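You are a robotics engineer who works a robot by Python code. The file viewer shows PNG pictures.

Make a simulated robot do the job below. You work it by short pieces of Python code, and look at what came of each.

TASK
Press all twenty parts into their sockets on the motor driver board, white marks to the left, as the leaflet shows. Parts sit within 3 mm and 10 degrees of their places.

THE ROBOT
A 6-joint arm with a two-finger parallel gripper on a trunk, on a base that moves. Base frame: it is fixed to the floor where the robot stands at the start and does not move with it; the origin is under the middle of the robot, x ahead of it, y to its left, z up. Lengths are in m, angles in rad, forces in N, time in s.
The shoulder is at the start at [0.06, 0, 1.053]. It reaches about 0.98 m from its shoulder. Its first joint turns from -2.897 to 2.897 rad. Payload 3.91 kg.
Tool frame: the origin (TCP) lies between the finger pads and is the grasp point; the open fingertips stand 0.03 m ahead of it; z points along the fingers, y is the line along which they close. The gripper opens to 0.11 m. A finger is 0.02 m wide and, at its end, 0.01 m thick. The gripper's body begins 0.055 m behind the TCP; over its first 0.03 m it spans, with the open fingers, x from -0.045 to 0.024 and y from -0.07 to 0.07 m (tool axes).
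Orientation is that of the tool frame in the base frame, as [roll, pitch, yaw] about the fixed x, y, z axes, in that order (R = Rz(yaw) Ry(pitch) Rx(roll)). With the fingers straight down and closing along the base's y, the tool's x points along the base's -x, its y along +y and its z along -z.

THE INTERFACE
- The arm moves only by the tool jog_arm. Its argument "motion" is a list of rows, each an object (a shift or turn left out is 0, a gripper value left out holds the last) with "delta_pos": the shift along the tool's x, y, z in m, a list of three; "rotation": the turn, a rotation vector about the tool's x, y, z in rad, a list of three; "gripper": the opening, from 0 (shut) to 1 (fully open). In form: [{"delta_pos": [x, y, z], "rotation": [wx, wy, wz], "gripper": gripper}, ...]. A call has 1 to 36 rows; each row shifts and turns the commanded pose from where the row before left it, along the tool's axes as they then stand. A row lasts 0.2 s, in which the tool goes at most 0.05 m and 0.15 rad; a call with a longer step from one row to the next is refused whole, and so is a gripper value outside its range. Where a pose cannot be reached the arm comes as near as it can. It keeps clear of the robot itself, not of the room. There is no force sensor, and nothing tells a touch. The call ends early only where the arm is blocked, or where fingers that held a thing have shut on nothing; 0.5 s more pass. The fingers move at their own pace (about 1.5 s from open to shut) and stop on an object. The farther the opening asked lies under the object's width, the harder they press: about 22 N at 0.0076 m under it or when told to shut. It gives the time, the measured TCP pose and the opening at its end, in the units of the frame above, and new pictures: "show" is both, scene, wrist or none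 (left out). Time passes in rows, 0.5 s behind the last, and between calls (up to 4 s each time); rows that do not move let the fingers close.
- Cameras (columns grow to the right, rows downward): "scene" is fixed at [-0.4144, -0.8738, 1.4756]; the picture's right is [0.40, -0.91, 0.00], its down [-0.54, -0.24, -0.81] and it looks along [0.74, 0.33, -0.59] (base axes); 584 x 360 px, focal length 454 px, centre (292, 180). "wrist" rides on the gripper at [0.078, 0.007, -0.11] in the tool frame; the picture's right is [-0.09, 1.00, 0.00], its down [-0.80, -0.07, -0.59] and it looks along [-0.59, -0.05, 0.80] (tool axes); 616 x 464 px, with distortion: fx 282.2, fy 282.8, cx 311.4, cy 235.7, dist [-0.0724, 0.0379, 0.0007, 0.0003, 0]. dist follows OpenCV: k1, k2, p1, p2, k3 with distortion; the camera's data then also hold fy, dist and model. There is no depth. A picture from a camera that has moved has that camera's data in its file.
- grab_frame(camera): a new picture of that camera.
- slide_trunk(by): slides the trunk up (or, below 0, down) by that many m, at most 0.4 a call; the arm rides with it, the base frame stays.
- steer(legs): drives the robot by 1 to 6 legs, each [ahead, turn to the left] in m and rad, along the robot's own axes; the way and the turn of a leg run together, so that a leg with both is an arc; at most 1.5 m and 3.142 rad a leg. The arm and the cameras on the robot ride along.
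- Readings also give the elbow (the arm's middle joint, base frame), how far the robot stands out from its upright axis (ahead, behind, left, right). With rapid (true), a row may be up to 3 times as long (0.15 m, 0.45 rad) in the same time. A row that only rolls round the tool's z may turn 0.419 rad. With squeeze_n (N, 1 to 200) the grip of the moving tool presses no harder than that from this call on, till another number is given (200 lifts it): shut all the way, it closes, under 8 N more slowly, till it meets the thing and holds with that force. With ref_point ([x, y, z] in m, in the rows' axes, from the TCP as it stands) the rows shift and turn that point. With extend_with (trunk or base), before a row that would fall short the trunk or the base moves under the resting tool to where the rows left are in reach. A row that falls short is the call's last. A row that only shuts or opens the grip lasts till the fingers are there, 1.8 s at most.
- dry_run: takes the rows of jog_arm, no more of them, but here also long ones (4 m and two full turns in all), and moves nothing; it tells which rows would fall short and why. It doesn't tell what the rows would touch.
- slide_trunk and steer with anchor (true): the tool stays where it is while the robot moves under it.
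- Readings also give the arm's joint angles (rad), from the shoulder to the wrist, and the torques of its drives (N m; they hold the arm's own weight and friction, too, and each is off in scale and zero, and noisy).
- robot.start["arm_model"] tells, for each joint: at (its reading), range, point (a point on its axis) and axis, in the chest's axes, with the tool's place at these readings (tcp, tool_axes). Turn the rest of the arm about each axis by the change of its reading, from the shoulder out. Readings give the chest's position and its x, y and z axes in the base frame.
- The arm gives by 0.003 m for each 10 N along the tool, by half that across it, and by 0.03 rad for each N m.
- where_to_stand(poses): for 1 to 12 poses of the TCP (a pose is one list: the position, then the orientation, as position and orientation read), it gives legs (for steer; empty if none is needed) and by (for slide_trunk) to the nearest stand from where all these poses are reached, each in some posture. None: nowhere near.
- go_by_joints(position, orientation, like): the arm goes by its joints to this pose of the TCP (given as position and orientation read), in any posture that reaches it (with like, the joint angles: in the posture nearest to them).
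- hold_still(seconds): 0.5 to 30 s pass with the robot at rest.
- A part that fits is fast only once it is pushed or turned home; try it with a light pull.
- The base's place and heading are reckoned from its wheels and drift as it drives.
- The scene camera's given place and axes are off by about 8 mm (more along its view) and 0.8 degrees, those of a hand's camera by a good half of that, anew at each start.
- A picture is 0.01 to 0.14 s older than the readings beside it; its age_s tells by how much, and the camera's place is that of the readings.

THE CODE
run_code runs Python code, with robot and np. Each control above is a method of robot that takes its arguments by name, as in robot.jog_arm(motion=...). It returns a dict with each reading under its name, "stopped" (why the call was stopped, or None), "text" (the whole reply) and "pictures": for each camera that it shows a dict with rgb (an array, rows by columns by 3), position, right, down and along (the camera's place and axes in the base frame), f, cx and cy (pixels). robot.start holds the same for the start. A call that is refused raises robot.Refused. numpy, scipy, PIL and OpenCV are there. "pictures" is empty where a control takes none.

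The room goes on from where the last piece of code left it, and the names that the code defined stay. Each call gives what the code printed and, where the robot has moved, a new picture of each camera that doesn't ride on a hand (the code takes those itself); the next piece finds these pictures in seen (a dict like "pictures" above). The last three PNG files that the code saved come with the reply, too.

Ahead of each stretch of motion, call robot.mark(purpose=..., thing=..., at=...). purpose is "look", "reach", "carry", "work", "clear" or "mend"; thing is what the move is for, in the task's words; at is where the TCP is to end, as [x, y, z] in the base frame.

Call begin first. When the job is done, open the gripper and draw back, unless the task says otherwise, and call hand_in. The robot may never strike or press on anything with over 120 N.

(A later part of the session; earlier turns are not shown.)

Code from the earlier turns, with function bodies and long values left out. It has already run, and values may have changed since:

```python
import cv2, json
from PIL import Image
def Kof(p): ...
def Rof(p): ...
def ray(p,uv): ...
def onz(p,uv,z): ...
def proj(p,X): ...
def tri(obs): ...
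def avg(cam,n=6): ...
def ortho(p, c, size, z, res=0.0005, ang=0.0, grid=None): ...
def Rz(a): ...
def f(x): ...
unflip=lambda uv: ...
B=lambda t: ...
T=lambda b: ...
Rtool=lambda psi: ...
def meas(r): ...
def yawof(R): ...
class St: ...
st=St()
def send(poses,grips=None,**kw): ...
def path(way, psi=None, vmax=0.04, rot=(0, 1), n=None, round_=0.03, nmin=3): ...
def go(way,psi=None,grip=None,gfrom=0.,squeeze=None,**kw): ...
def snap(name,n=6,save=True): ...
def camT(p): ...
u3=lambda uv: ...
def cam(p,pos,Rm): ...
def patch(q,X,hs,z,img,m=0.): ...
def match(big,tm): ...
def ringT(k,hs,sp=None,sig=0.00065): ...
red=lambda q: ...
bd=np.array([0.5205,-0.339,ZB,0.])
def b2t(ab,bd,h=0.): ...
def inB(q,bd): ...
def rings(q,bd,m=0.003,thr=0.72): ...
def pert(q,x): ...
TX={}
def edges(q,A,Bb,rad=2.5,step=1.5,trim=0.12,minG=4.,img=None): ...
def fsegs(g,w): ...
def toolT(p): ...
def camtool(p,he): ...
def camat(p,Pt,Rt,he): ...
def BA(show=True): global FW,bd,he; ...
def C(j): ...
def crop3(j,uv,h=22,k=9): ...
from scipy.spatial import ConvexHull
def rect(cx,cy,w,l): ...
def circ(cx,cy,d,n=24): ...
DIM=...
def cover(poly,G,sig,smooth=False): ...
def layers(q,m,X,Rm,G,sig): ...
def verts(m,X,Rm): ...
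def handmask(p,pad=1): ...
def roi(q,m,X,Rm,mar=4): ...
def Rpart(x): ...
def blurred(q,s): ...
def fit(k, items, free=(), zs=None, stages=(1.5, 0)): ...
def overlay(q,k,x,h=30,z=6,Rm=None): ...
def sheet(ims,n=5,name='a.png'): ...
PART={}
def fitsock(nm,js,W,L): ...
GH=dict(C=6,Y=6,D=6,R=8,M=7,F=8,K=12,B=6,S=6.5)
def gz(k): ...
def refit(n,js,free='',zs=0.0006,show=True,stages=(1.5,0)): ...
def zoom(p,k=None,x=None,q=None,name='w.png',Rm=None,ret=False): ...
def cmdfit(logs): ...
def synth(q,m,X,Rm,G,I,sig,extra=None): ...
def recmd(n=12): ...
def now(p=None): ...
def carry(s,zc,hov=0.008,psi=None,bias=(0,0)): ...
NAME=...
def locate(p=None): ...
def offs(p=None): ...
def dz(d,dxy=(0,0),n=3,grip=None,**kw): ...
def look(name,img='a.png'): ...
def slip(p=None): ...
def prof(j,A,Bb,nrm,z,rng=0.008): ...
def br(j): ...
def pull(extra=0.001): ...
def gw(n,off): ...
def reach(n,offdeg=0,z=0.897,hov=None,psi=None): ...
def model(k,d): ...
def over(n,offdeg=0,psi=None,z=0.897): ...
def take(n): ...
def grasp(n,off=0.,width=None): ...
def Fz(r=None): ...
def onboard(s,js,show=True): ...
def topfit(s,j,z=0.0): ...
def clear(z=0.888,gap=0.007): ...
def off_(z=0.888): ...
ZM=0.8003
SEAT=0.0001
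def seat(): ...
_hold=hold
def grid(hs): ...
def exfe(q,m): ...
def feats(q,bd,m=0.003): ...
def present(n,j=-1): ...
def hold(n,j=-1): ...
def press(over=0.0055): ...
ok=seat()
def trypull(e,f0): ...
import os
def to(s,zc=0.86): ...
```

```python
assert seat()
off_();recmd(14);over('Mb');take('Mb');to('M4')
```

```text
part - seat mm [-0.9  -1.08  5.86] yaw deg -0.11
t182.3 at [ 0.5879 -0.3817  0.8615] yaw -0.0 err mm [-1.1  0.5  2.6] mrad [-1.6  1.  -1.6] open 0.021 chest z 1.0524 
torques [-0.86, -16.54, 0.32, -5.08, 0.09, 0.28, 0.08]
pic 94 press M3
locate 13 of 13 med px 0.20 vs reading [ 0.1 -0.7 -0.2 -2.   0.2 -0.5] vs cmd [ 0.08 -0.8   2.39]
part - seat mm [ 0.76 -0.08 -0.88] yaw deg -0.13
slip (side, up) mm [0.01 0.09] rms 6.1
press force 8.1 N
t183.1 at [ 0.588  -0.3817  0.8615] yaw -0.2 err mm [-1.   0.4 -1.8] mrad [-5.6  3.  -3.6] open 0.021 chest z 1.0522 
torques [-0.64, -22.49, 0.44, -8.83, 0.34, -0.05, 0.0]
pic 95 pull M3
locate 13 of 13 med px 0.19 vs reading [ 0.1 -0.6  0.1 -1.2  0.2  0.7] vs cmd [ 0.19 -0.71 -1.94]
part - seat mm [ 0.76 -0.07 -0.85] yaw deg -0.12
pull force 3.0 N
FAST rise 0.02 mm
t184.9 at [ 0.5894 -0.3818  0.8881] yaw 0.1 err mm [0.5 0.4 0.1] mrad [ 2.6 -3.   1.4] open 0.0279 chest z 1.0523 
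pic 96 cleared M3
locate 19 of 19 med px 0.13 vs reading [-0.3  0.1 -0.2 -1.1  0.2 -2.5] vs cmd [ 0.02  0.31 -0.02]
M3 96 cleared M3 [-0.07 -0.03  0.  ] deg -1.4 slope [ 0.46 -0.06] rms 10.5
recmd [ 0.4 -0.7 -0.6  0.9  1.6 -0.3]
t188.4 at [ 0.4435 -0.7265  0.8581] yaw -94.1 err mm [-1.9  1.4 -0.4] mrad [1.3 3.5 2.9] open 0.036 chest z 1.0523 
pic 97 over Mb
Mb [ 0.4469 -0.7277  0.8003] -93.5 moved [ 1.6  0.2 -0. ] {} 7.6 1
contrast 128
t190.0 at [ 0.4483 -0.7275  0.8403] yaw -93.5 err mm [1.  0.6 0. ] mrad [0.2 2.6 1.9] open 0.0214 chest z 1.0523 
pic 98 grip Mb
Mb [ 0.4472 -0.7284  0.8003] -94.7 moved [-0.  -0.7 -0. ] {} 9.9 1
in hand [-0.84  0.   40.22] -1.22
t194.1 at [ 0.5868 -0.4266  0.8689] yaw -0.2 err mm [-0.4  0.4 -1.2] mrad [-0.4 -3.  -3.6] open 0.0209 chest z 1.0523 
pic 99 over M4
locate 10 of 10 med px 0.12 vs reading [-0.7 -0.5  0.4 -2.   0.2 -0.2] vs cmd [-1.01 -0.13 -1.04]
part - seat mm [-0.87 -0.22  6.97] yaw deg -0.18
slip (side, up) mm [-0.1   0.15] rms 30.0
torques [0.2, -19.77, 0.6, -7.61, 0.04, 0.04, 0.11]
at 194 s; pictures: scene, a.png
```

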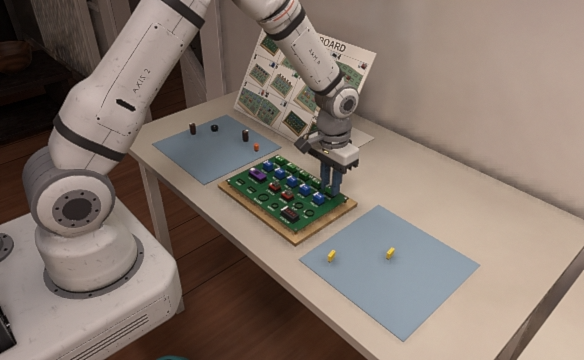

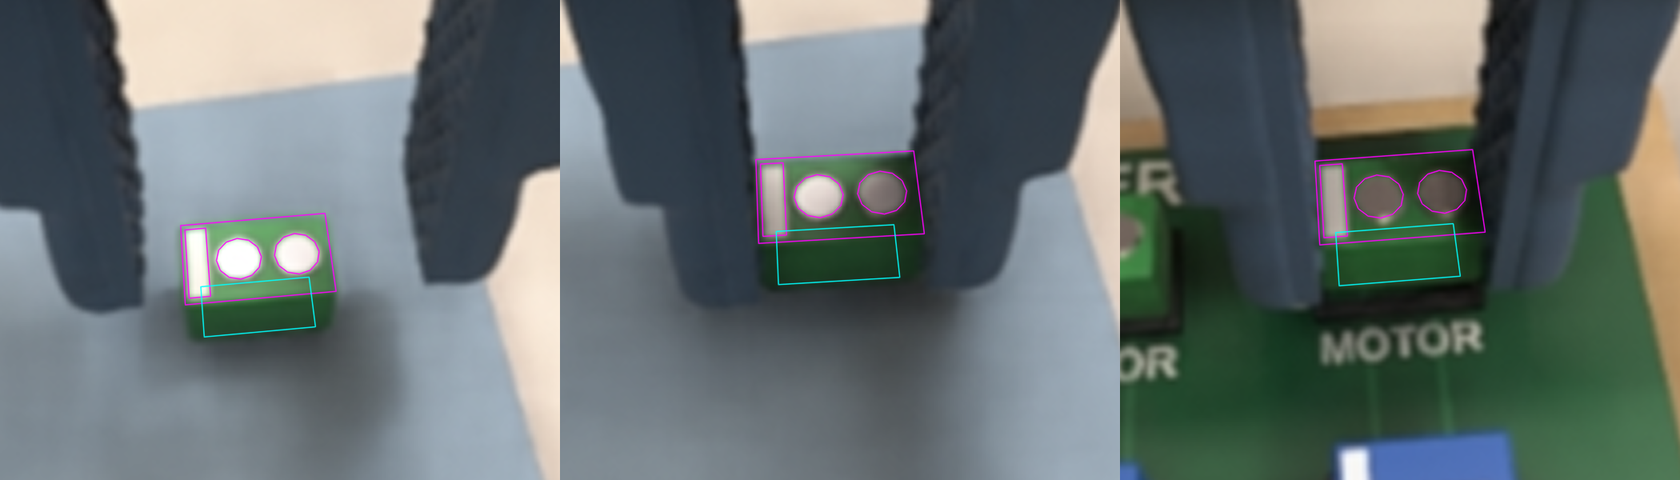

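```python
assert seat()
off_()
_model3=model
def model(k,d):
    m=_model3(k,d)
    if k=='F': m=m+[(rect(0,s*d['dy'],d['dd'],d['dd']),d['H']+.1,d['H']+.1) for s in(1,-1)]
    if k=='B': m=m+[(circ(0,0,d['dd'],12),d['H']+.2,d['H']+.2)]
    return m
DIM['F'].update(dy=5,dd=1.8,H=18.3,fh=4.3);DIM['B'].update(dd=4)
xs,dd,rms,nv=fit('F',[(PART['Fa'],[C(j) for j in(5,24,38,42,91)]),(PART['Fb'],[C(j) for j in(42,48,91,92)])],'W L H dy dd'.split(),zs=(ZM-0.0007,0.0001),stages=(1,0));DIM['F'].update(dd);print(xs,dd,rms,nv)
PART['Fa'],PART['Fb']=xs;PART['Fa'][3]-=np.pi
over('Fa',90)
```

```text
part - seat mm [-0.87 -0.22  6.97] yaw deg -0.18
t195.4 at [ 0.5873 -0.4253  0.8629] yaw -0.0 err mm [-0.5  1.5  5.2] mrad [-5.6 -3.  -1.6] open 0.0209 chest z 1.0538 
torques [-1.65, -13.86, 0.61, -4.72, 0.53, -0.24, 0.06]
pic 100 press M4
locate 9 of 9 med px 0.09 vs reading [ 0.3 -0.9 -0.3 -1.5 -0.3 -0.3] vs cmd [-0.35 -0.07  4.68]
part - seat mm [ 0.5  -0.15  0.32] yaw deg -0.08
slip (side, up) mm [-0.12 -0.02] rms 29.9
press force 11.9 N
t196.1 at [ 0.5873 -0.4253  0.8629] yaw -0.0 err mm [-0.5  1.5 -0.4] mrad [-5.6 -3.  -1.6] open 0.0209 chest z 1.0513 
torques [-2.05, -21.27, 0.58, -7.65, 0.59, 0.32, 0.03]
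pic 101 pull M4
locate 9 of 9 med px 0.08 vs reading [ 0.3 -1.  -0.3 -1.  -0.5  0.2] vs cmd [-0.35 -0.12 -0.83]
part - seat mm [ 0.48 -0.16  0.36] yaw deg -0.08
pull force 3.5 N
FAST rise 0.04 mm
t197.5 at [ 0.5881 -0.4264  0.8897] yaw -0.1 err mm [0.3 0.4 1.7] mrad [ 1.6 -4.  -2.6] open 0.028 chest z 1.0515 
pic 102 cleared M4
locate 14 of 14 med px 0.12 vs reading [-0.6  0.4 -0.3 -2.5  0.2 -1.3] vs cmd [-0.53 -0.18  2.1 ]
M4 102 cleared M4 [-0.08  0.01  0.  ] deg -1.5 slope [ 0.47 -0.05] rms 7.3
[array([ 0.55  , -0.6311,  0.8003,  1.7164]), array([ 0.4577, -0.5561,  0.7994,  1.8214])] {'W': 6.72, 'L': 18.92, 'H': 18.98, 'dy': 5.69, 'dd': 2.37} 8.585448544107855 7
t199.7 at [ 0.5491 -0.6292  0.8593] yaw 8.3 err mm [-0.8  1.9 -1.1] mrad [ 0.7 -0.9 -0.3] open 0.0208 chest z 1.0516 
pic 103 over Fa
Fa [ 0.5498 -0.6315  0.8003] -81.9 moved [-0.2 -0.4  0. ] {} 8.1 1
contrast 135
at 200 s; pictures: scene, w.png, a.png
```

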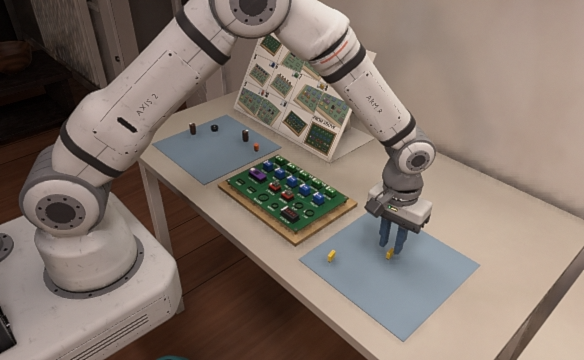

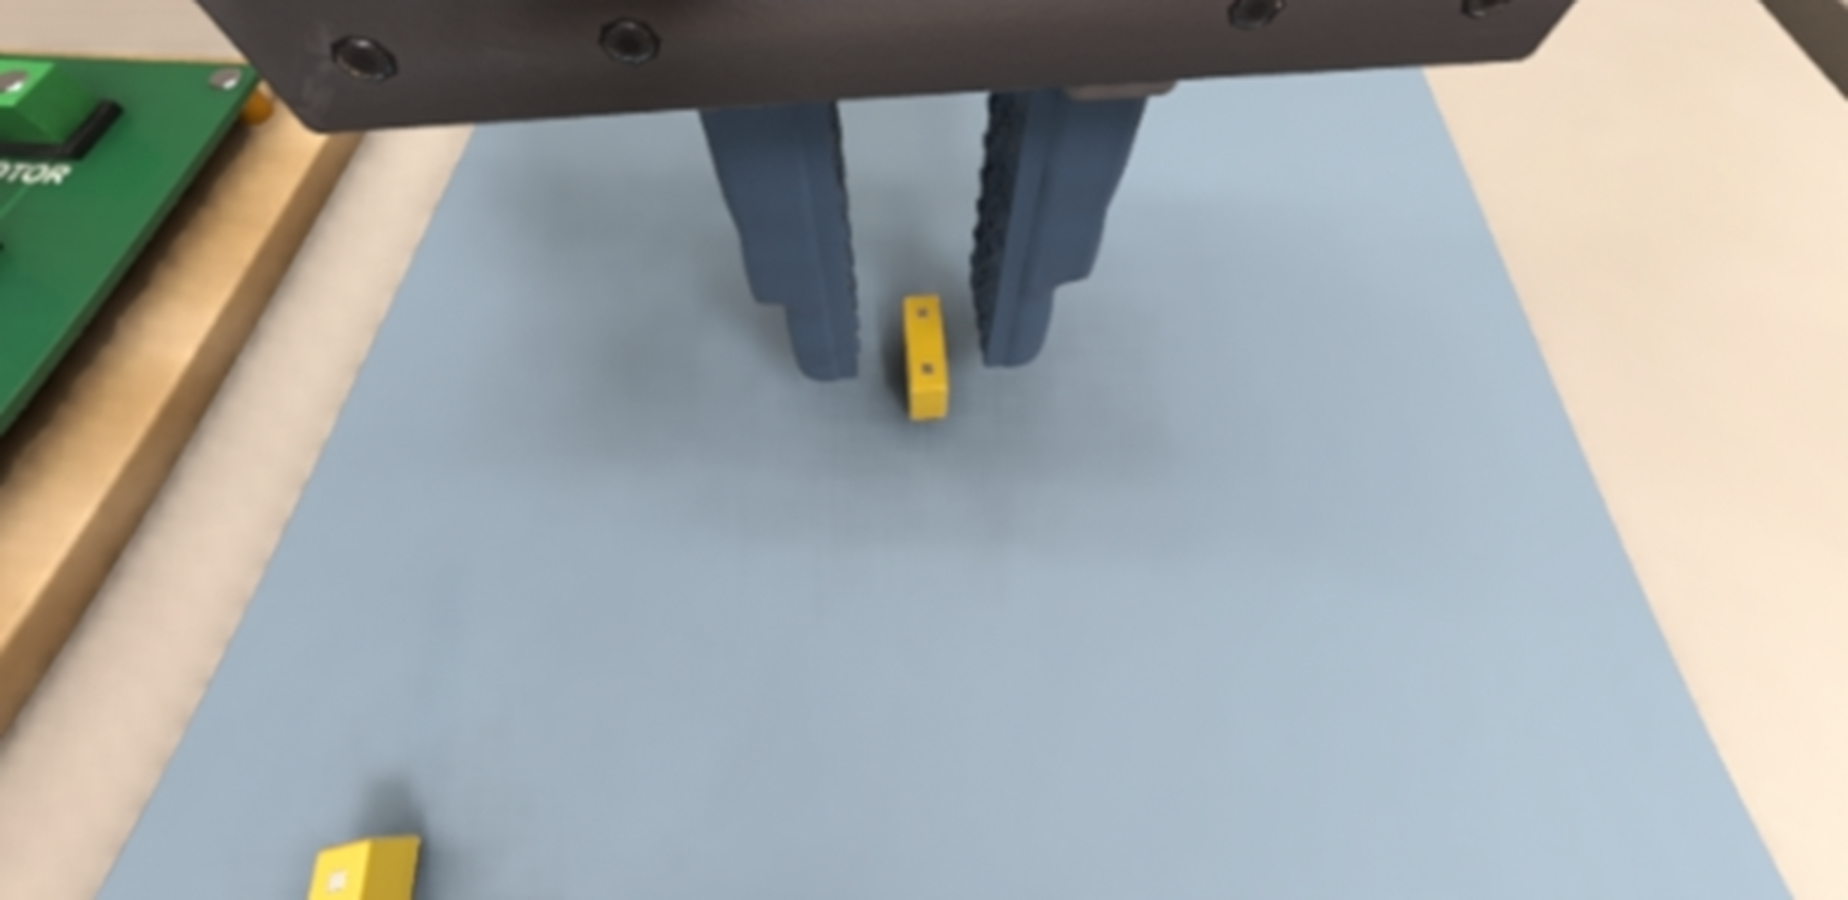

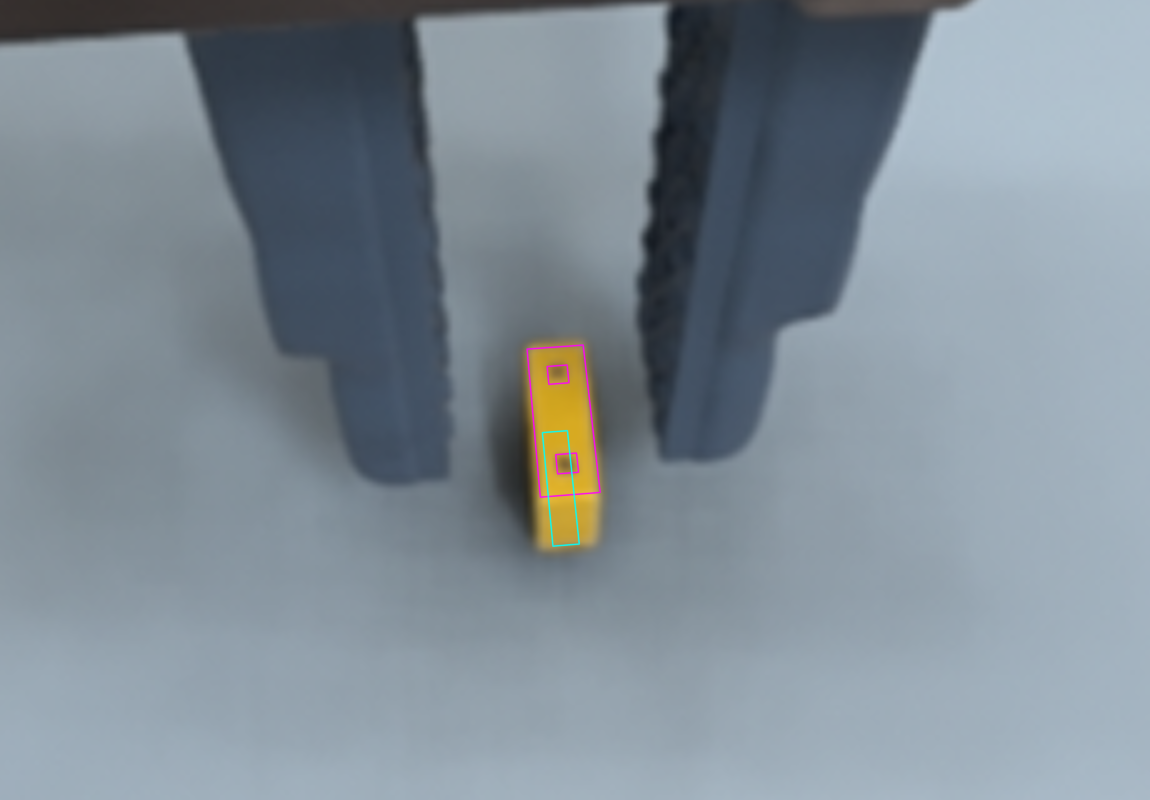

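```python
DIM['F'].update(W=7,L=19.3,dd=2.0)
take('Fa');to('F0')
```

```text
t201.4 at [ 0.5505 -0.6313  0.8411] yaw 7.8 err mm [ 0.4  0.5 -0.2] mrad [ 1.6  0.2 -5.7] open 0.0061 chest z 1.0515 
pic 104 grip Fa
Traceback (most recent call last):
  File "code49", line 15, in take
    refit(n,[-1],zs=0.0001,stages=(1,0))
    ~~~~~^^^^^^^^^^^^^^^^^^^^^^^^^^^^^^^
  File "code19", line 5, in refit
    k=n[0];xs,dd,rms,nv=fit(k,[(PART[n],[C(j) for j in js])],free.split(),zs=(ZM,zs),stages=stages);DIM[k].update(dd)
                        ~~~^^^^^^^^^^^^^^^^^^^^^^^^^^^^^^^^^^^^^^^^^^^^^^^^^^^^^^^^^^^^^^^^^^^^^^^^
  File "code16", line 98, in fit
    s=least_squares(res,x,diff_step=None,max_nfev=25,xtol=1e-6,ftol=1e-4);x=s.x
  File "code16", line 96, in res
    o=np.concatenate(o);o=np.sign(o)*np.sqrt(2*(np.sqrt(1+o*o)-1))
ValueError: need at least one array to concatenate
at 201 s; pictures: scene
```

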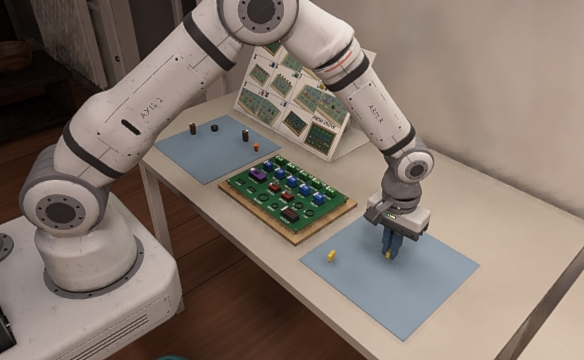

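```python
VIS=0.55
def roi(q,m,X,Rm,mar=4):
    v=proj(q,verts(m,X,Rm));M=np.zeros(q['rgb'].shape[:2],np.uint8)
    if v[:,0].max()<0 or v[:,0].min()>616 or v[:,1].max()<0 or v[:,1].min()>330 or (X-q['position'])@q['along']<0.03 or np.abs(v).max()>2000: return None
    cv2.fillConvexPoly(M,np.round(v[ConvexHull(v).vertices]).astype(np.int32),1)
    thin=q.get('open',1)<0.0145
    hm=handmask(q,1 if thin else 2) if 'open' in q else np.zeros_like(M,bool)
    if ((M>0)&~hm).sum()<(0.25 if thin else VIS)*ConvexHull(v).volume: return None
    M=(cv2.dilate(M,cv2.getStructuringElement(cv2.MORPH_ELLIPSE,(2*mar+1,2*mar+1)))>0)&~hm
    y,x=np.nonzero(M);return np.c_[x,y].astype(float),q['rgb'][y,x].astype(float)
p=st.pics[-1];keep=PART['Fa'].copy();z0=zoom(p,'F',keep,ret=True)
refit('Fa',[-1],zs=0.0001,stages=(0,));_hold('Fa')
Image.fromarray(np.hstack([a[200:560,420:700] for a in(zoom(p,ret=True),z0,zoom(p,'F',PART['Fa'],ret=True))])).resize((1680,720),Image.BICUBIC).save('a.png')
```

```text
Fa [ 0.5515 -0.6312  0.8003] -84.5 moved [ 1.8 -0.1 -0. ] {} 11.8 1
in hand [-1.85 -0.34 40.96] -92.23
at 201 s; pictures: a.png
```

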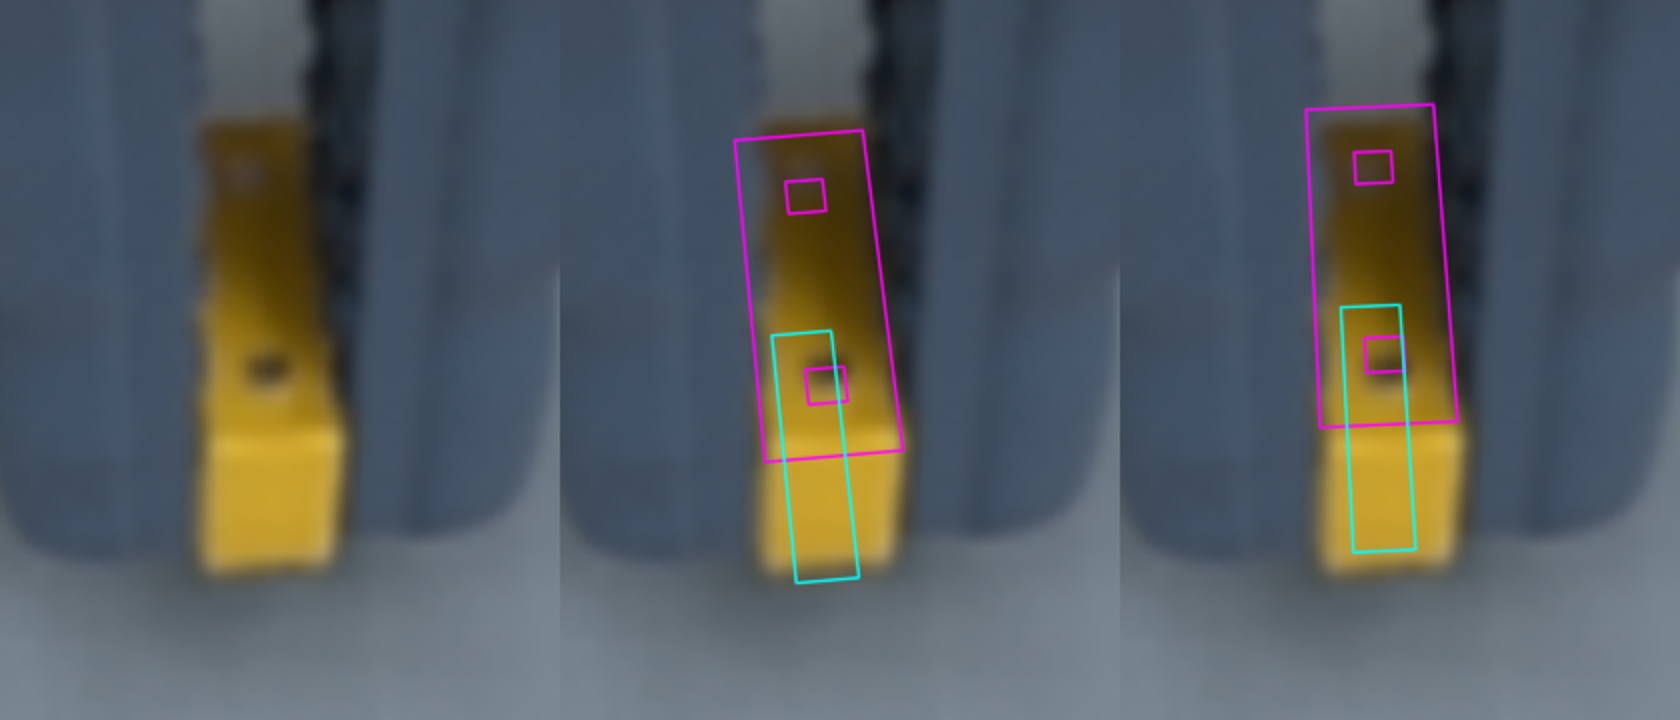

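```python
PART['Fa']=keep+(PART['Fa']-keep)*[0.54,0.54,0,0];hold('Fa')
Image.fromarray(np.hstack([st.z1[:,200:900],zoom(p,'F',PART['Fa'],ret=True)[:,200:900]])).save('b.png')
to('F0');Image.fromarray(st.pics[-1]['rgb'][:300][::-1,::-1]).resize((616*2,300*2),Image.LANCZOS).save('w.png');print(list(st.pics[-1]['obs']))
```

```text
in hand [-1.02 -0.18 40.95] -89.72
t205.3 at [ 0.4674 -0.2476  0.8714] yaw 90.0 err mm [1.6 0.6 0.6] mrad [-3.   1.6 -1.2] open 0.006 chest z 1.0515 
pic 105 over F0
locate 7 of 7 med px 0.06 vs reading [-0.4 -0.1  0.2 -0.2  0.3 -0.7] vs cmd [0.48 0.02 1.12]
part - seat mm [ 0.38 -0.06  9.11] yaw deg -0.12
slip (side, up) mm [0.19 0.23] rms 10.7
torques [0.56, -16.2, 0.66, -5.79, 0.07, 0.01, -0.02]
['tM0', 'tM1', 'tR0', 'tR1', 'tC0', 'mM2', 'mR2']
at 205 s; pictures: scene, a.png, w.png
```

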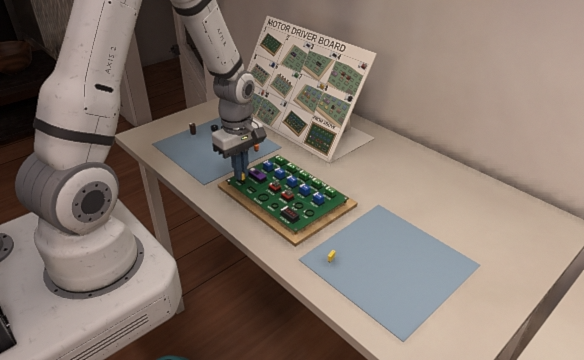

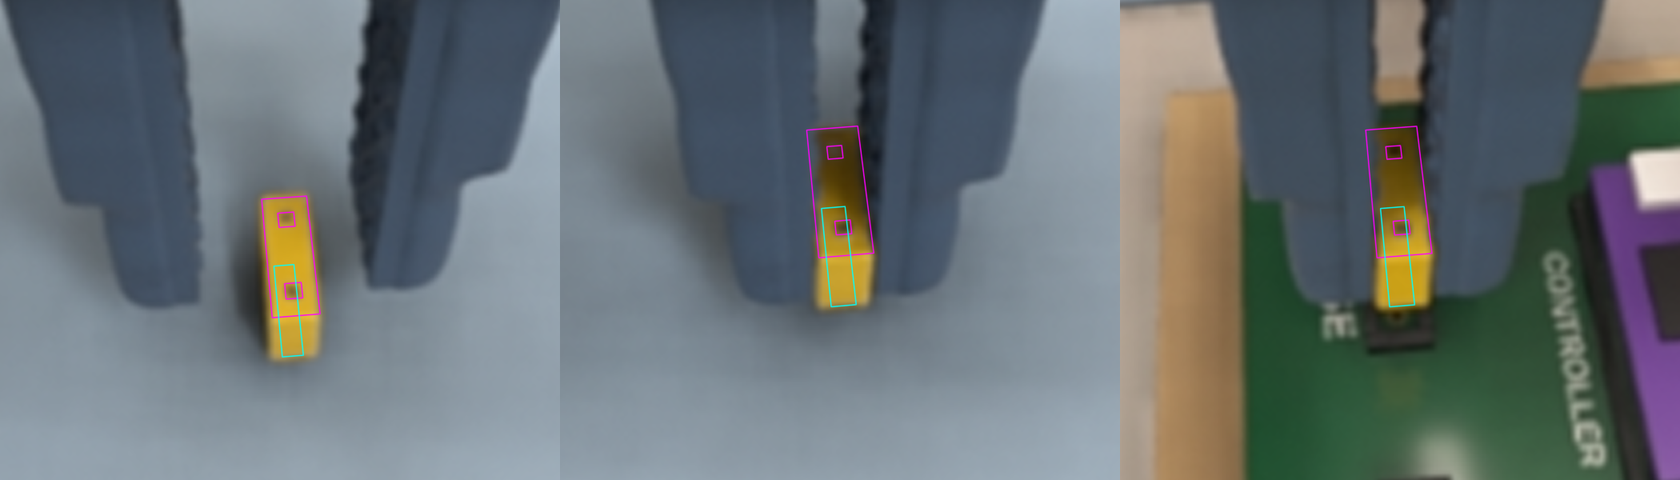

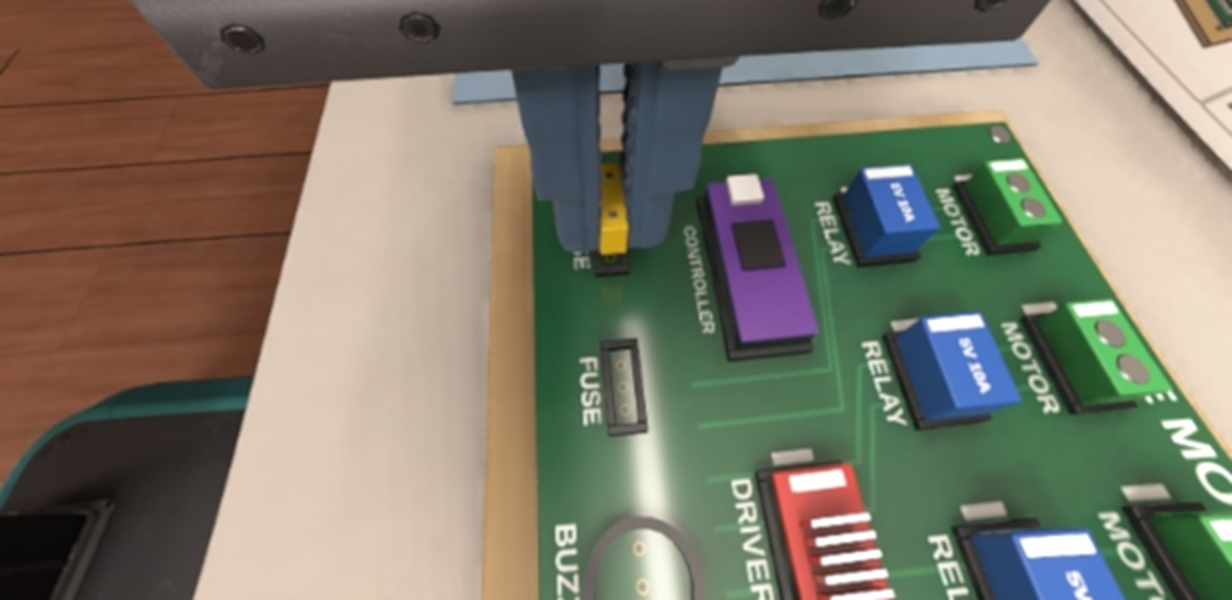

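```python
for nm,j in(('tF0',105),('tF1',105)):
    if nm=='tF1': TX[nm]['T']=patch(inB(C(j),bd),TX[nm]['X'],TX[nm]['hs'],0,red(C(j)))[0]
TX['tF0']['T']=patch(inB(C(32),bd),TX['tF0']['X'],TX['tF0']['hs'],0,red(C(32)))[0]
ok=seat()
if ok: off_()
```

```text
part - seat mm [ 0.38 -0.06  9.11] yaw deg -0.12
t206.4 at [ 0.4657 -0.249   0.8625] yaw 89.9 err mm [ 0.2 -0.9  6.2] mrad [-3.   2.6 -2.2] open 0.006 chest z 1.0527 
torques [-0.47, -8.62, 0.75, -4.69, 0.08, -0.74, 0.06]
pic 106 press F0
locate 7 of 7 med px 0.05 vs reading [ 0.3  0.7  0.2 -0.  -0.1  0.5] vs cmd [0.34 0.11 6.95]
part - seat mm [-0.06  0.08  0.44] yaw deg -0.13
slip (side, up) mm [0.23 0.27] rms 10.8
press force 21.2 N
t207.1 at [ 0.4657 -0.249   0.8625] yaw 89.9 err mm [ 0.2 -0.9 -0.6] mrad [-1.   2.6 -2.2] open 0.006 chest z 1.0526 
torques [0.18, -15.14, 0.67, -6.2, 0.08, -0.05, -0.02]
pic 107 pull F0
locate 7 of 7 med px 0.05 vs reading [ 0.3  0.6  0.2 -0.1  0.1  0.4] vs cmd [0.32 0.02 0.15]
part - seat mm [-0.1   0.04  0.45] yaw deg -0.15
pull force -3.0 N
t207.4 at [ 0.4658 -0.2489  0.8625] yaw 89.9 err mm [ 0.3 -0.8 -1.7] mrad [-3.   4.6 -2.2] open 0.006 chest z 1.0527 
torques [-0.97, -16.97, 0.74, -7.78, 0.16, -0.32, 0.03]
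pic 108 pull F0
locate 7 of 7 med px 0.06 vs reading [ 0.2  0.6  0.2  0.4 -0.4  0.3] vs cmd [ 0.37  0.06 -0.9 ]
part - seat mm [-0.11  0.04  0.5 ] yaw deg -0.16
pull force 1.0 N
t207.7 at [ 0.4658 -0.2489  0.8625] yaw 89.9 err mm [ 0.3 -0.8 -2.2] mrad [-3.   4.6 -2.2] open 0.006 chest z 1.0527 
torques [-0.94, -18.89, 0.37, -7.64, 0.22, -0.2, -0.01]
pic 109 pull F0
locate 7 of 7 med px 0.07 vs reading [ 0.7  0.5  0.5  0.1 -0.  -0.7] vs cmd [ 0.4   0.1  -1.39]
part - seat mm [-0.11  0.04  0.46] yaw deg -0.13
pull force 6.3 N
FAST rise 0.03 mm
t209.3 at [ 0.4653 -0.2484  0.8871] yaw 89.8 err mm [-0.3 -0.3 -0.9] mrad [ 5.  -4.6 -4.2] open 0.015 chest z 1.0528 
pic 110 cleared F0
locate 9 of 9 med px 0.08 vs reading [ 0.3 -0.   0.1 -0.5 -0.2  1.1] vs cmd [-0.18 -0.58 -0.52]
F0 110 cleared F0 [ 0.03 -0.13  0.  ] deg -0.8 slope [0.06 0.49] rms 9.7
at 209 s; pictures: scene, a.png
```

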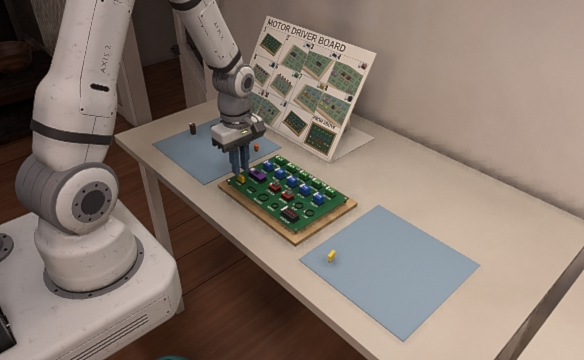

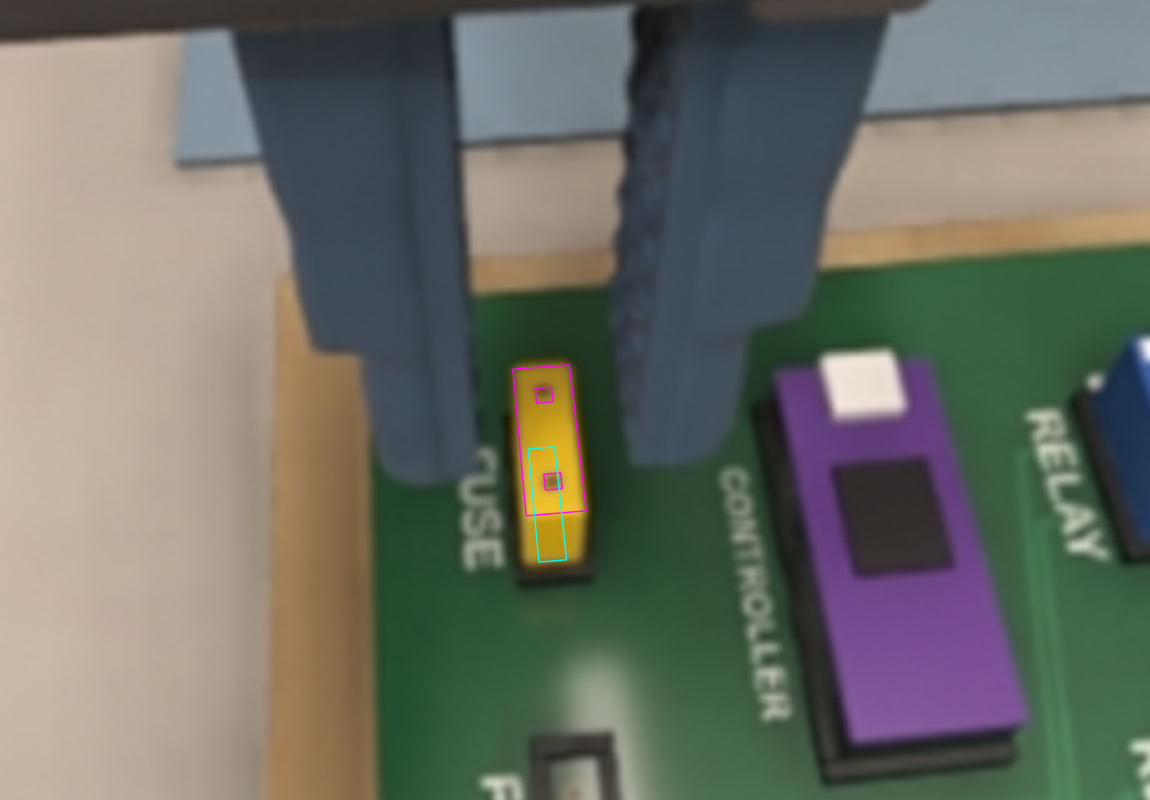

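```python
over('Fb');take('Fb');os.remove('w.png');os.remove('a.png')
```

```text
t212.2 at [ 0.4574 -0.5552  0.86  ] yaw 104.2 err mm [-0.3  0.9 -0.4] mrad [-4.3  0.6 -2.9] open 0.0332 chest z 1.0528 
pic 111 over Fb
Fb [ 0.4574 -0.5565  0.8003] 104.7 moved [-0.3 -0.4  0.9] {} 10.8 1
contrast 113
t213.9 at [ 0.458  -0.5559  0.8422] yaw 104.7 err mm [0.6 0.7 0.9] mrad [-0.8 -0.8 -3.6] open 0.019 chest z 1.0528 
pic 112 grip Fb
Fb [ 0.4579 -0.5571  0.8003] 104.9 moved [-0.2 -0.7  0. ] {} 10.4 1
in hand [ 0.09  0.38 41.92] 0.28
at 214 s; pictures: scene, b.png
```

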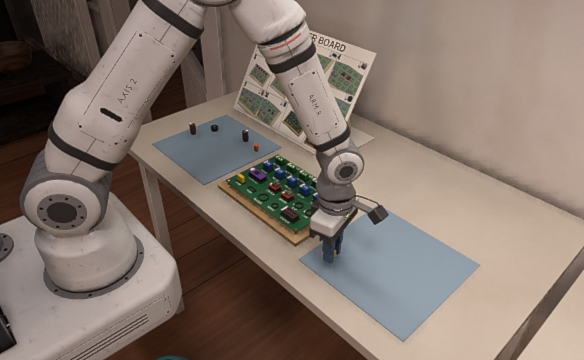

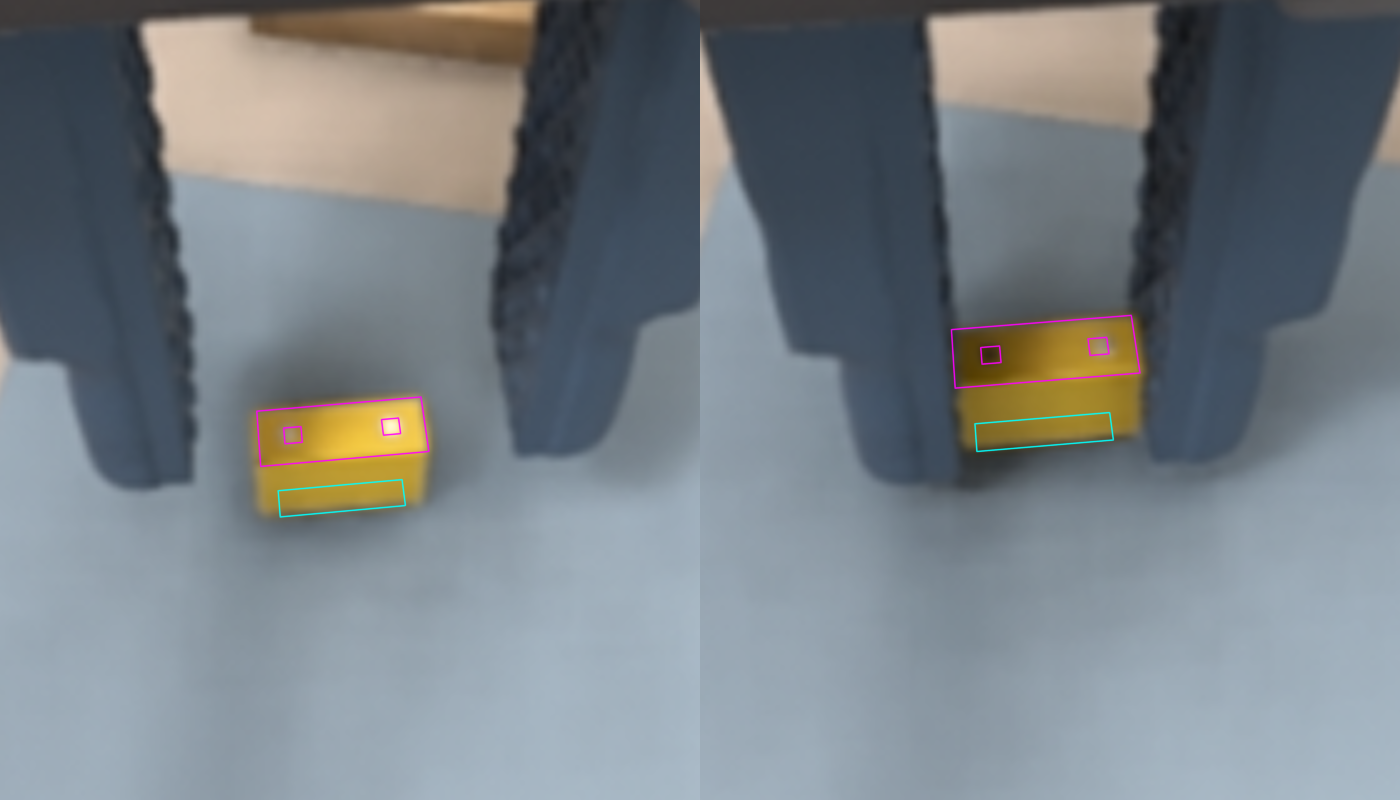

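```python
to('F1')
js=[18,19,59,60,61,65,66,71,72,73,76,77,78,79,84,85]
VIS=0.9;ims=[]
for k,names,free in(('B',['Ba'],'W H dd'),('S',['Sa'],'W H'),('K',['Ka','Kb'],'W H my ml mw')):
    DIM[k].update(fi=1.7,fh=4.2)
    xs,dd,rms,nv=fit(k,[(PART[n]-[0.001,0,0,0],[C(j) for j in js]) for n in names],free.split(),zs=(ZM-0.0003,0.00002),stages=(1,0));DIM[k].update(dd);print(k,xs,dd,rms,nv);PART.update(zip(names,xs))
    for n in names:
        v=[j for j in js if roi(C(j),model(k,DIM[k]),PART[n][:3],Rpart(PART[n])) is not None];print(n,v)
        ims+=[overlay(C(j),k,PART[n],h=42,z=4) for j in (v*3)[::max(1,len(v)//3)][:3]]
VIS=0.55;sheet(ims,6,'b.png')
```

```text
t218.3 at [ 0.466  -0.2878  0.8717] yaw -0.1 err mm [ 0.   1.3 -0.1] mrad [ 0.6 -0.  -2.6] open 0.019 chest z 1.0528 
pic 113 over F1
locate 13 of 13 med px 0.13 vs reading [-0.1  0.3 -0.2 -0.3 -0.1  1. ] vs cmd [ 0.05  1.37 -0.45]
part - seat mm [0.02 1.36 7.55] yaw deg -0.12
slip (side, up) mm [-2.28 -3.17] rms 12.0
torques [0.07, -16.05, 0.6, -6.1, -0.05, 0.2, 0.05]
B [array([0.5814, 0.0326, 0.8   , 0.0227])] {'W': 21.99, 'H': 14.16, 'dd': 4.16} 5.914238180858701 6
Ba [18, 19, 71, 72, 77, 78]
S [array([ 0.6033, -0.1351,  0.8   ,  0.0074])] {'W': 13.53, 'H': 18.33} 6.349605931209305 6
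Sa [59, 60, 61, 73, 76, 79]
K [array([0.5232, 0.0581, 0.8   , 0.1799]), array([ 0.6128, -0.075 ,  0.8   , -1.5821])] {'W': 17.56, 'H': 30.87, 'my': 6.56, 'ml': 5.38, 'mw': 7.1} 7.192237587999949 6
Ka [77, 78]
Kb [65, 66, 73, 76]
at 218 s; pictures: scene, a.png
```

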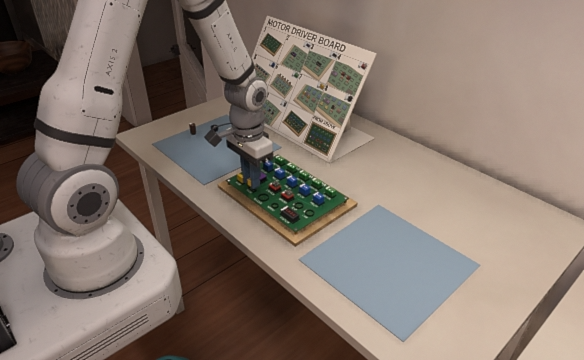

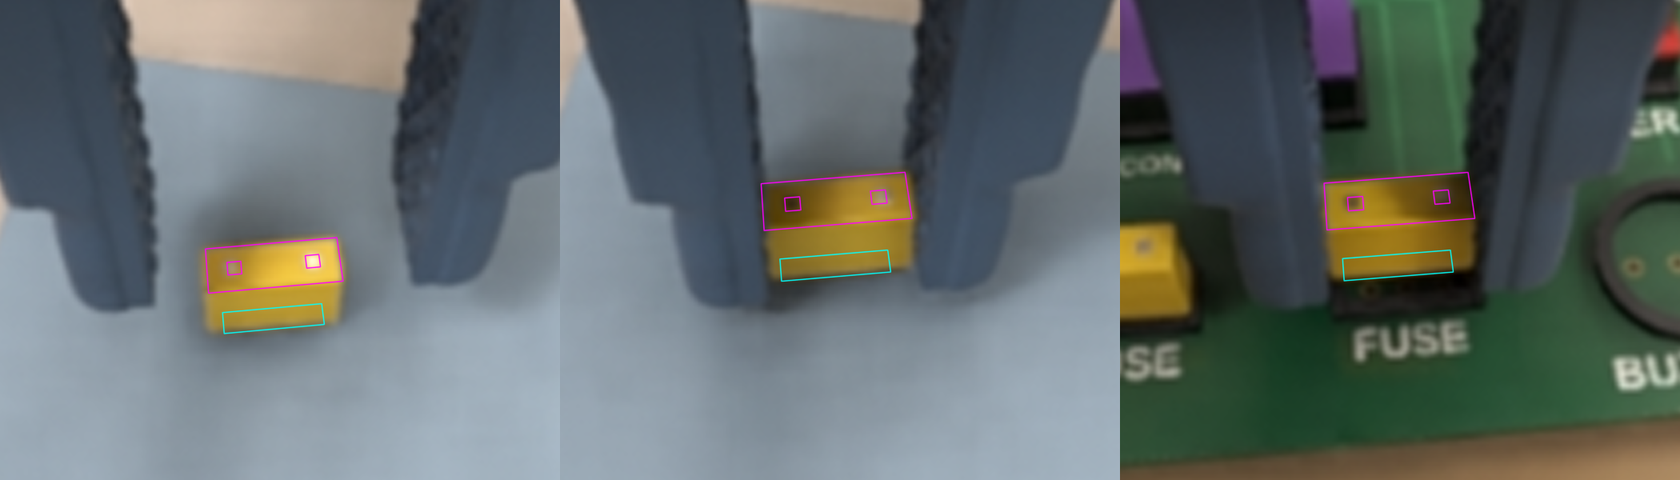

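```python
assert seat()
off_();GH['B']=9;over('Ba',psi=0.);take('Ba');to('B0')
```

```text
part - seat mm [0.02 1.36 7.55] yaw deg -0.12
t219.5 at [ 0.4652 -0.2887  0.8643] yaw -0.1 err mm [-0.8  1.5  5.4] mrad [ 2.6 -0.  -2.6] open 0.0186 chest z 1.0524 
torques [-0.07, -9.36, 0.8, -3.78, 0.0, -0.41, -0.02]
pic 114 press F1
locate 12 of 12 med px 0.15 vs reading [ 0.4 -0.4 -0.2  0.6 -0.1 -1.4] vs cmd [-0.14  1.2   4.89]
part - seat mm [-0.12  0.23 -0.06] yaw deg -0.18
slip (side, up) mm [-2.25 -2.59] rms 11.9
press force 18.6 N
t220.4 at [ 0.4653 -0.2888  0.8643] yaw -0.1 err mm [-0.6  1.5 -0.7] mrad [ 2.6  2.  -2.6] open 0.0186 chest z 1.0521 
torques [0.09, -17.3, 0.8, -6.33, -0.06, 0.13, 0.02]
pic 115 pull F1
locate 12 of 12 med px 0.12 vs reading [ 0.5  0.2 -0.2 -0.9 -0.7  0.6] vs cmd [-0.09  1.18 -1.2 ]
part - seat mm [-0.16  0.17  0.04] yaw deg -0.17
pull force 3.2 N
FAST rise 0.10 mm
t221.9 at [ 0.4663 -0.29    0.8879] yaw -0.1 err mm [ 0.3  0.2 -0.1] mrad [ 2.6 -0.  -2.6] open 0.0258 chest z 1.0522 
pic 116 cleared F1
locate 14 of 14 med px 0.12 vs reading [-0.6 -0.2  0.1 -1.3  0.1  0. ] vs cmd [-0.54  0.51 -0.47]
F1 116 cleared F1 [-0.18  0.11  0.  ] deg -2.1 slope [ 0.48 -0.05] rms 8.7
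t225.0 at [0.5817 0.0331 0.8552] yaw -0.1 err mm [ 0.3  0.6 -0.5] mrad [ 2.6  2.  -1.7] open 0.0359 chest z 1.0522 
pic 117 over Ba
Ba [0.5811 0.0323 0.8003] 0.2 moved [-0.3 -0.3  0.3] {} 4.5 1
contrast 82
t226.8 at [0.5806 0.0337 0.8391] yaw -0.1 err mm [-0.5  1.7 -0.2] mrad [ 0.6  2.  -1.7] open 0.0217 chest z 1.0522 
pic 118 grip Ba
Ba [0.5808 0.0338 0.8003] -0.8 moved [-0.3 -0.  -0. ] {} 4.6 1
in hand [ 0.14 -0.04 38.93] 0.0
t230.6 at [ 0.4658 -0.3283  0.8686] yaw -0.1 err mm [-0.3  2.8 -0.2] mrad [ 0.6  2.  -2.6] open 0.0217 chest z 1.0522 
pic 119 over B0
locate 13 of 13 med px 0.10 vs reading [ 0.2 -0.8 -0.5 -0.5 -0.7  0.3] vs cmd [-0.3   1.81 -1.08]
part - seat mm [-0.33  1.81  6.92] yaw deg -0.17
slip (side, up) mm [-0.02  0.11] rms 2.0
torques [0.14, -16.05, 0.79, -5.53, 0.06, 0.13, 0.02]
at 231 s; pictures: scene, a.png
```

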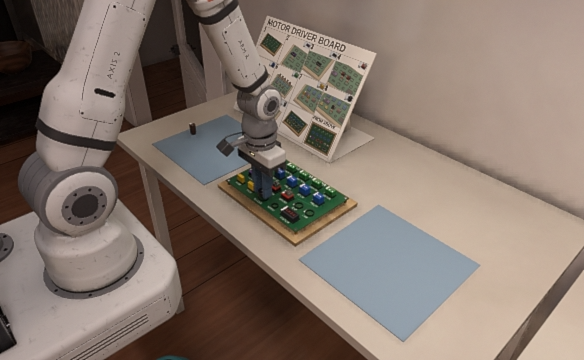

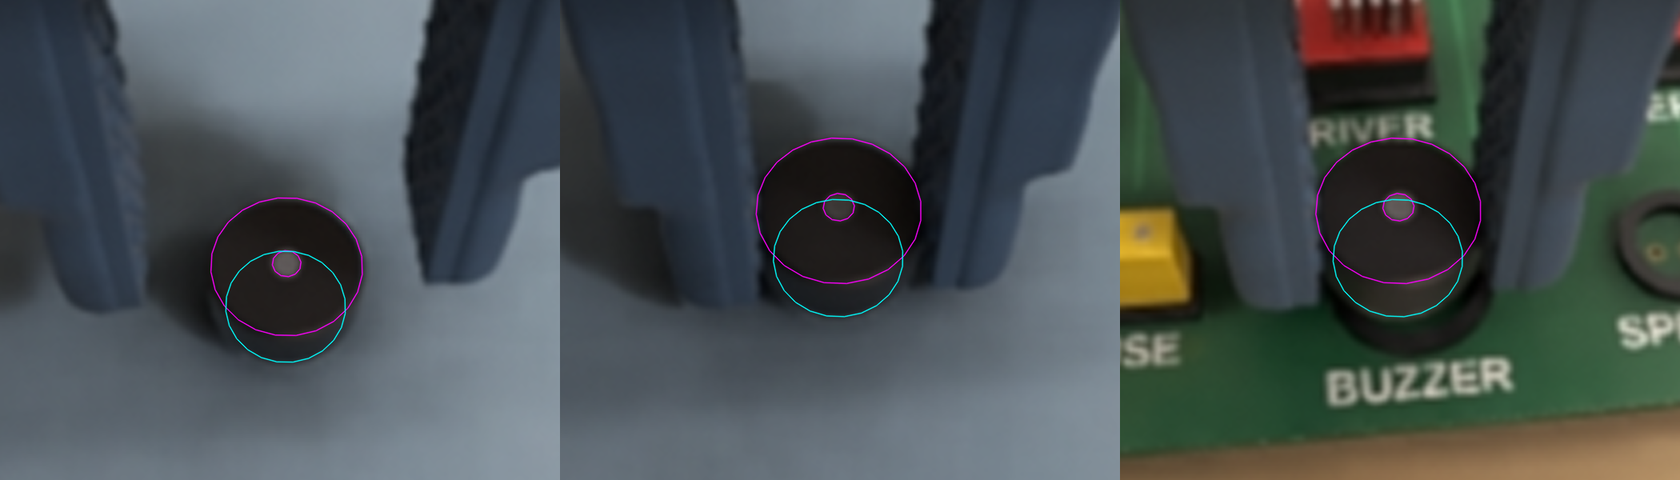

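```python
assert seat()
off_();over('Sa',psi=0.);os.remove('w.png')
```

```text
part - seat mm [-0.33  1.81  6.92] yaw deg -0.17
t231.8 at [ 0.4658 -0.3307  0.8605] yaw -0.1 err mm [-0.5  1.9  4. ] mrad [ 0.6 -0.  -2.6] open 0.0217 chest z 1.0523 
torques [-0.05, -9.92, 0.64, -3.93, -0.08, -0.15, 0.04]
pic 120 press B0
locate 11 of 11 med px 0.10 vs reading [ 0.2  0.1 -0.3 -1.1  0.   0.1] vs cmd [-0.27  1.33  4.11]
part - seat mm [-0.03 -0.17 -0.2 ] yaw deg -0.16
slip (side, up) mm [-0.02  0.11] rms 2.3
press force 16.7 N
t232.5 at [ 0.466  -0.3306  0.8605] yaw -0.0 err mm [-0.3  2.  -1.9] mrad [-2.6  5.  -1.6] open 0.0217 chest z 1.052 
torques [0.6, -18.36, 0.78, -8.59, 0.06, -0.54, 0.08]
pic 121 pull B0
locate 12 of 12 med px 0.09 vs reading [-0.1 -0.2 -0.2 -1.6 -0.1  0.2] vs cmd [-0.09  1.44 -1.74]
part - seat mm [-0.02 -0.17 -0.2 ] yaw deg -0.07
pull force 4.2 N
FAST rise 0.00 mm
t233.9 at [ 0.467  -0.3306  0.8902] yaw -0.0 err mm [0.7 2.  2.2] mrad [ 3.6 -1.  -1.6] open 0.0287 chest z 1.0522 
pic 122 cleared B0
locate 15 of 15 med px 0.09 vs reading [ 0.1 -0.5 -0.3 -0.9  0.1  0.6] vs cmd [1.11 1.45 1.88]
B0 122 cleared B0 [-0.07 -0.    0.  ] deg -1.3 slope [ 0.45 -0.05] rms 4.6
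t236.2 at [ 0.6056 -0.1359  0.8583] yaw -0.0 err mm [ 2.3 -0.8 -1.3] mrad [ 3.6  1.  -0.7] open 0.0287 chest z 1.0522 
pic 123 over Sa
Sa [ 0.6024 -0.1352  0.8003] 33.4 moved [-0.9 -0.1  0.3] {} 5.6 1
contrast 99
at 236 s; pictures: scene, a.png
```

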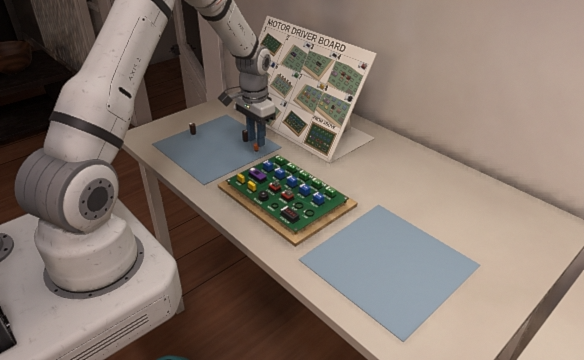

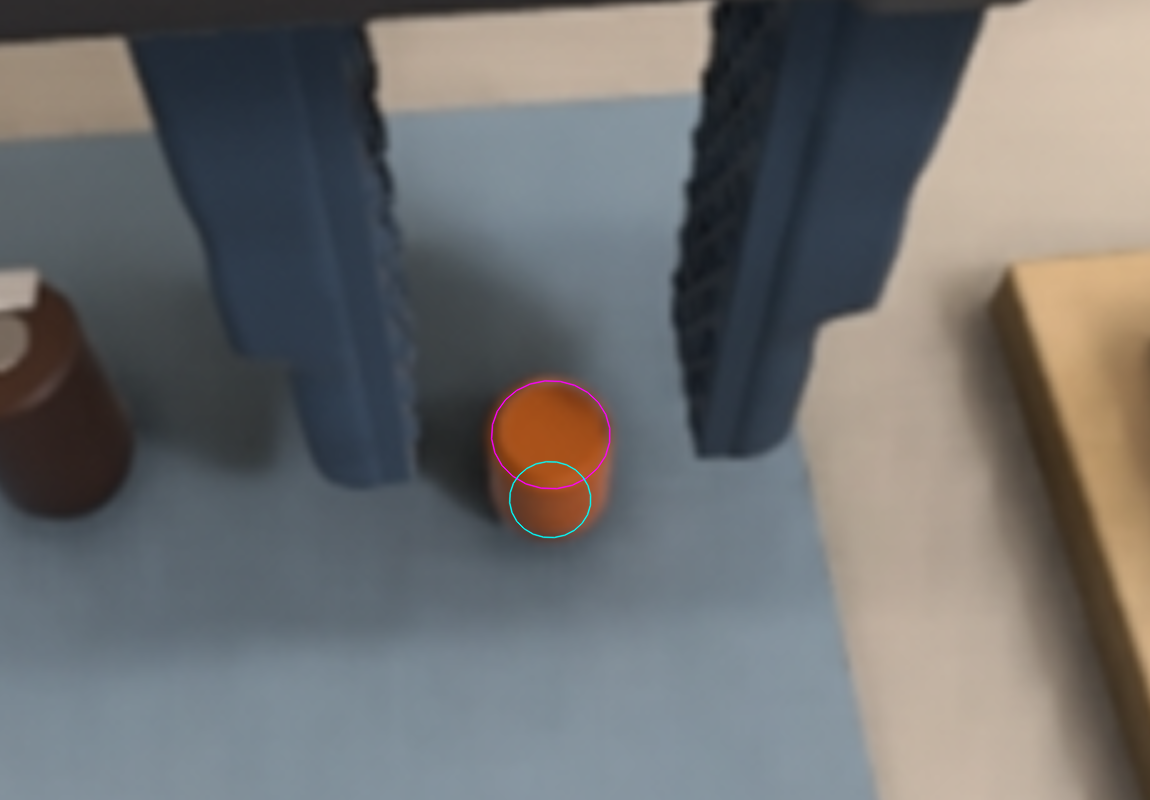

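```python
take('Sa');to('S0')
```

```text
t238.0 at [ 0.6026 -0.1341  0.8399] yaw 0.0 err mm [ 0.5  1.1 -0.4] mrad [0.6 0.  0.3] open 0.0129 chest z 1.0522 
pic 124 grip Sa
Sa [ 0.6024 -0.1336  0.8003] 27.8 moved [ 0.  0. -0.] {} 9.9 1
in hand [-0.33  0.04 40.08] 0.0
t241.1 at [ 0.4651 -0.3701  0.8705] yaw 0.0 err mm [-0.6  1.1  0.5] mrad [ 0.6  0.  -0.6] open 0.0128 chest z 1.0522 
pic 125 over S0
locate 10 of 10 med px 0.11 vs reading [ 0.4  0.5 -0.7 -1.3 -0.4  0.2] vs cmd [-0.36  1.4  -0.33]
part - seat mm [-0.32  1.36  7.67] yaw deg -0.03
slip (side, up) mm [0.07 0.19] rms 4.7
torques [0.65, -15.08, 0.77, -5.89, 0.05, 0.09, 0.02]
at 241 s; pictures: scene, a.png
```

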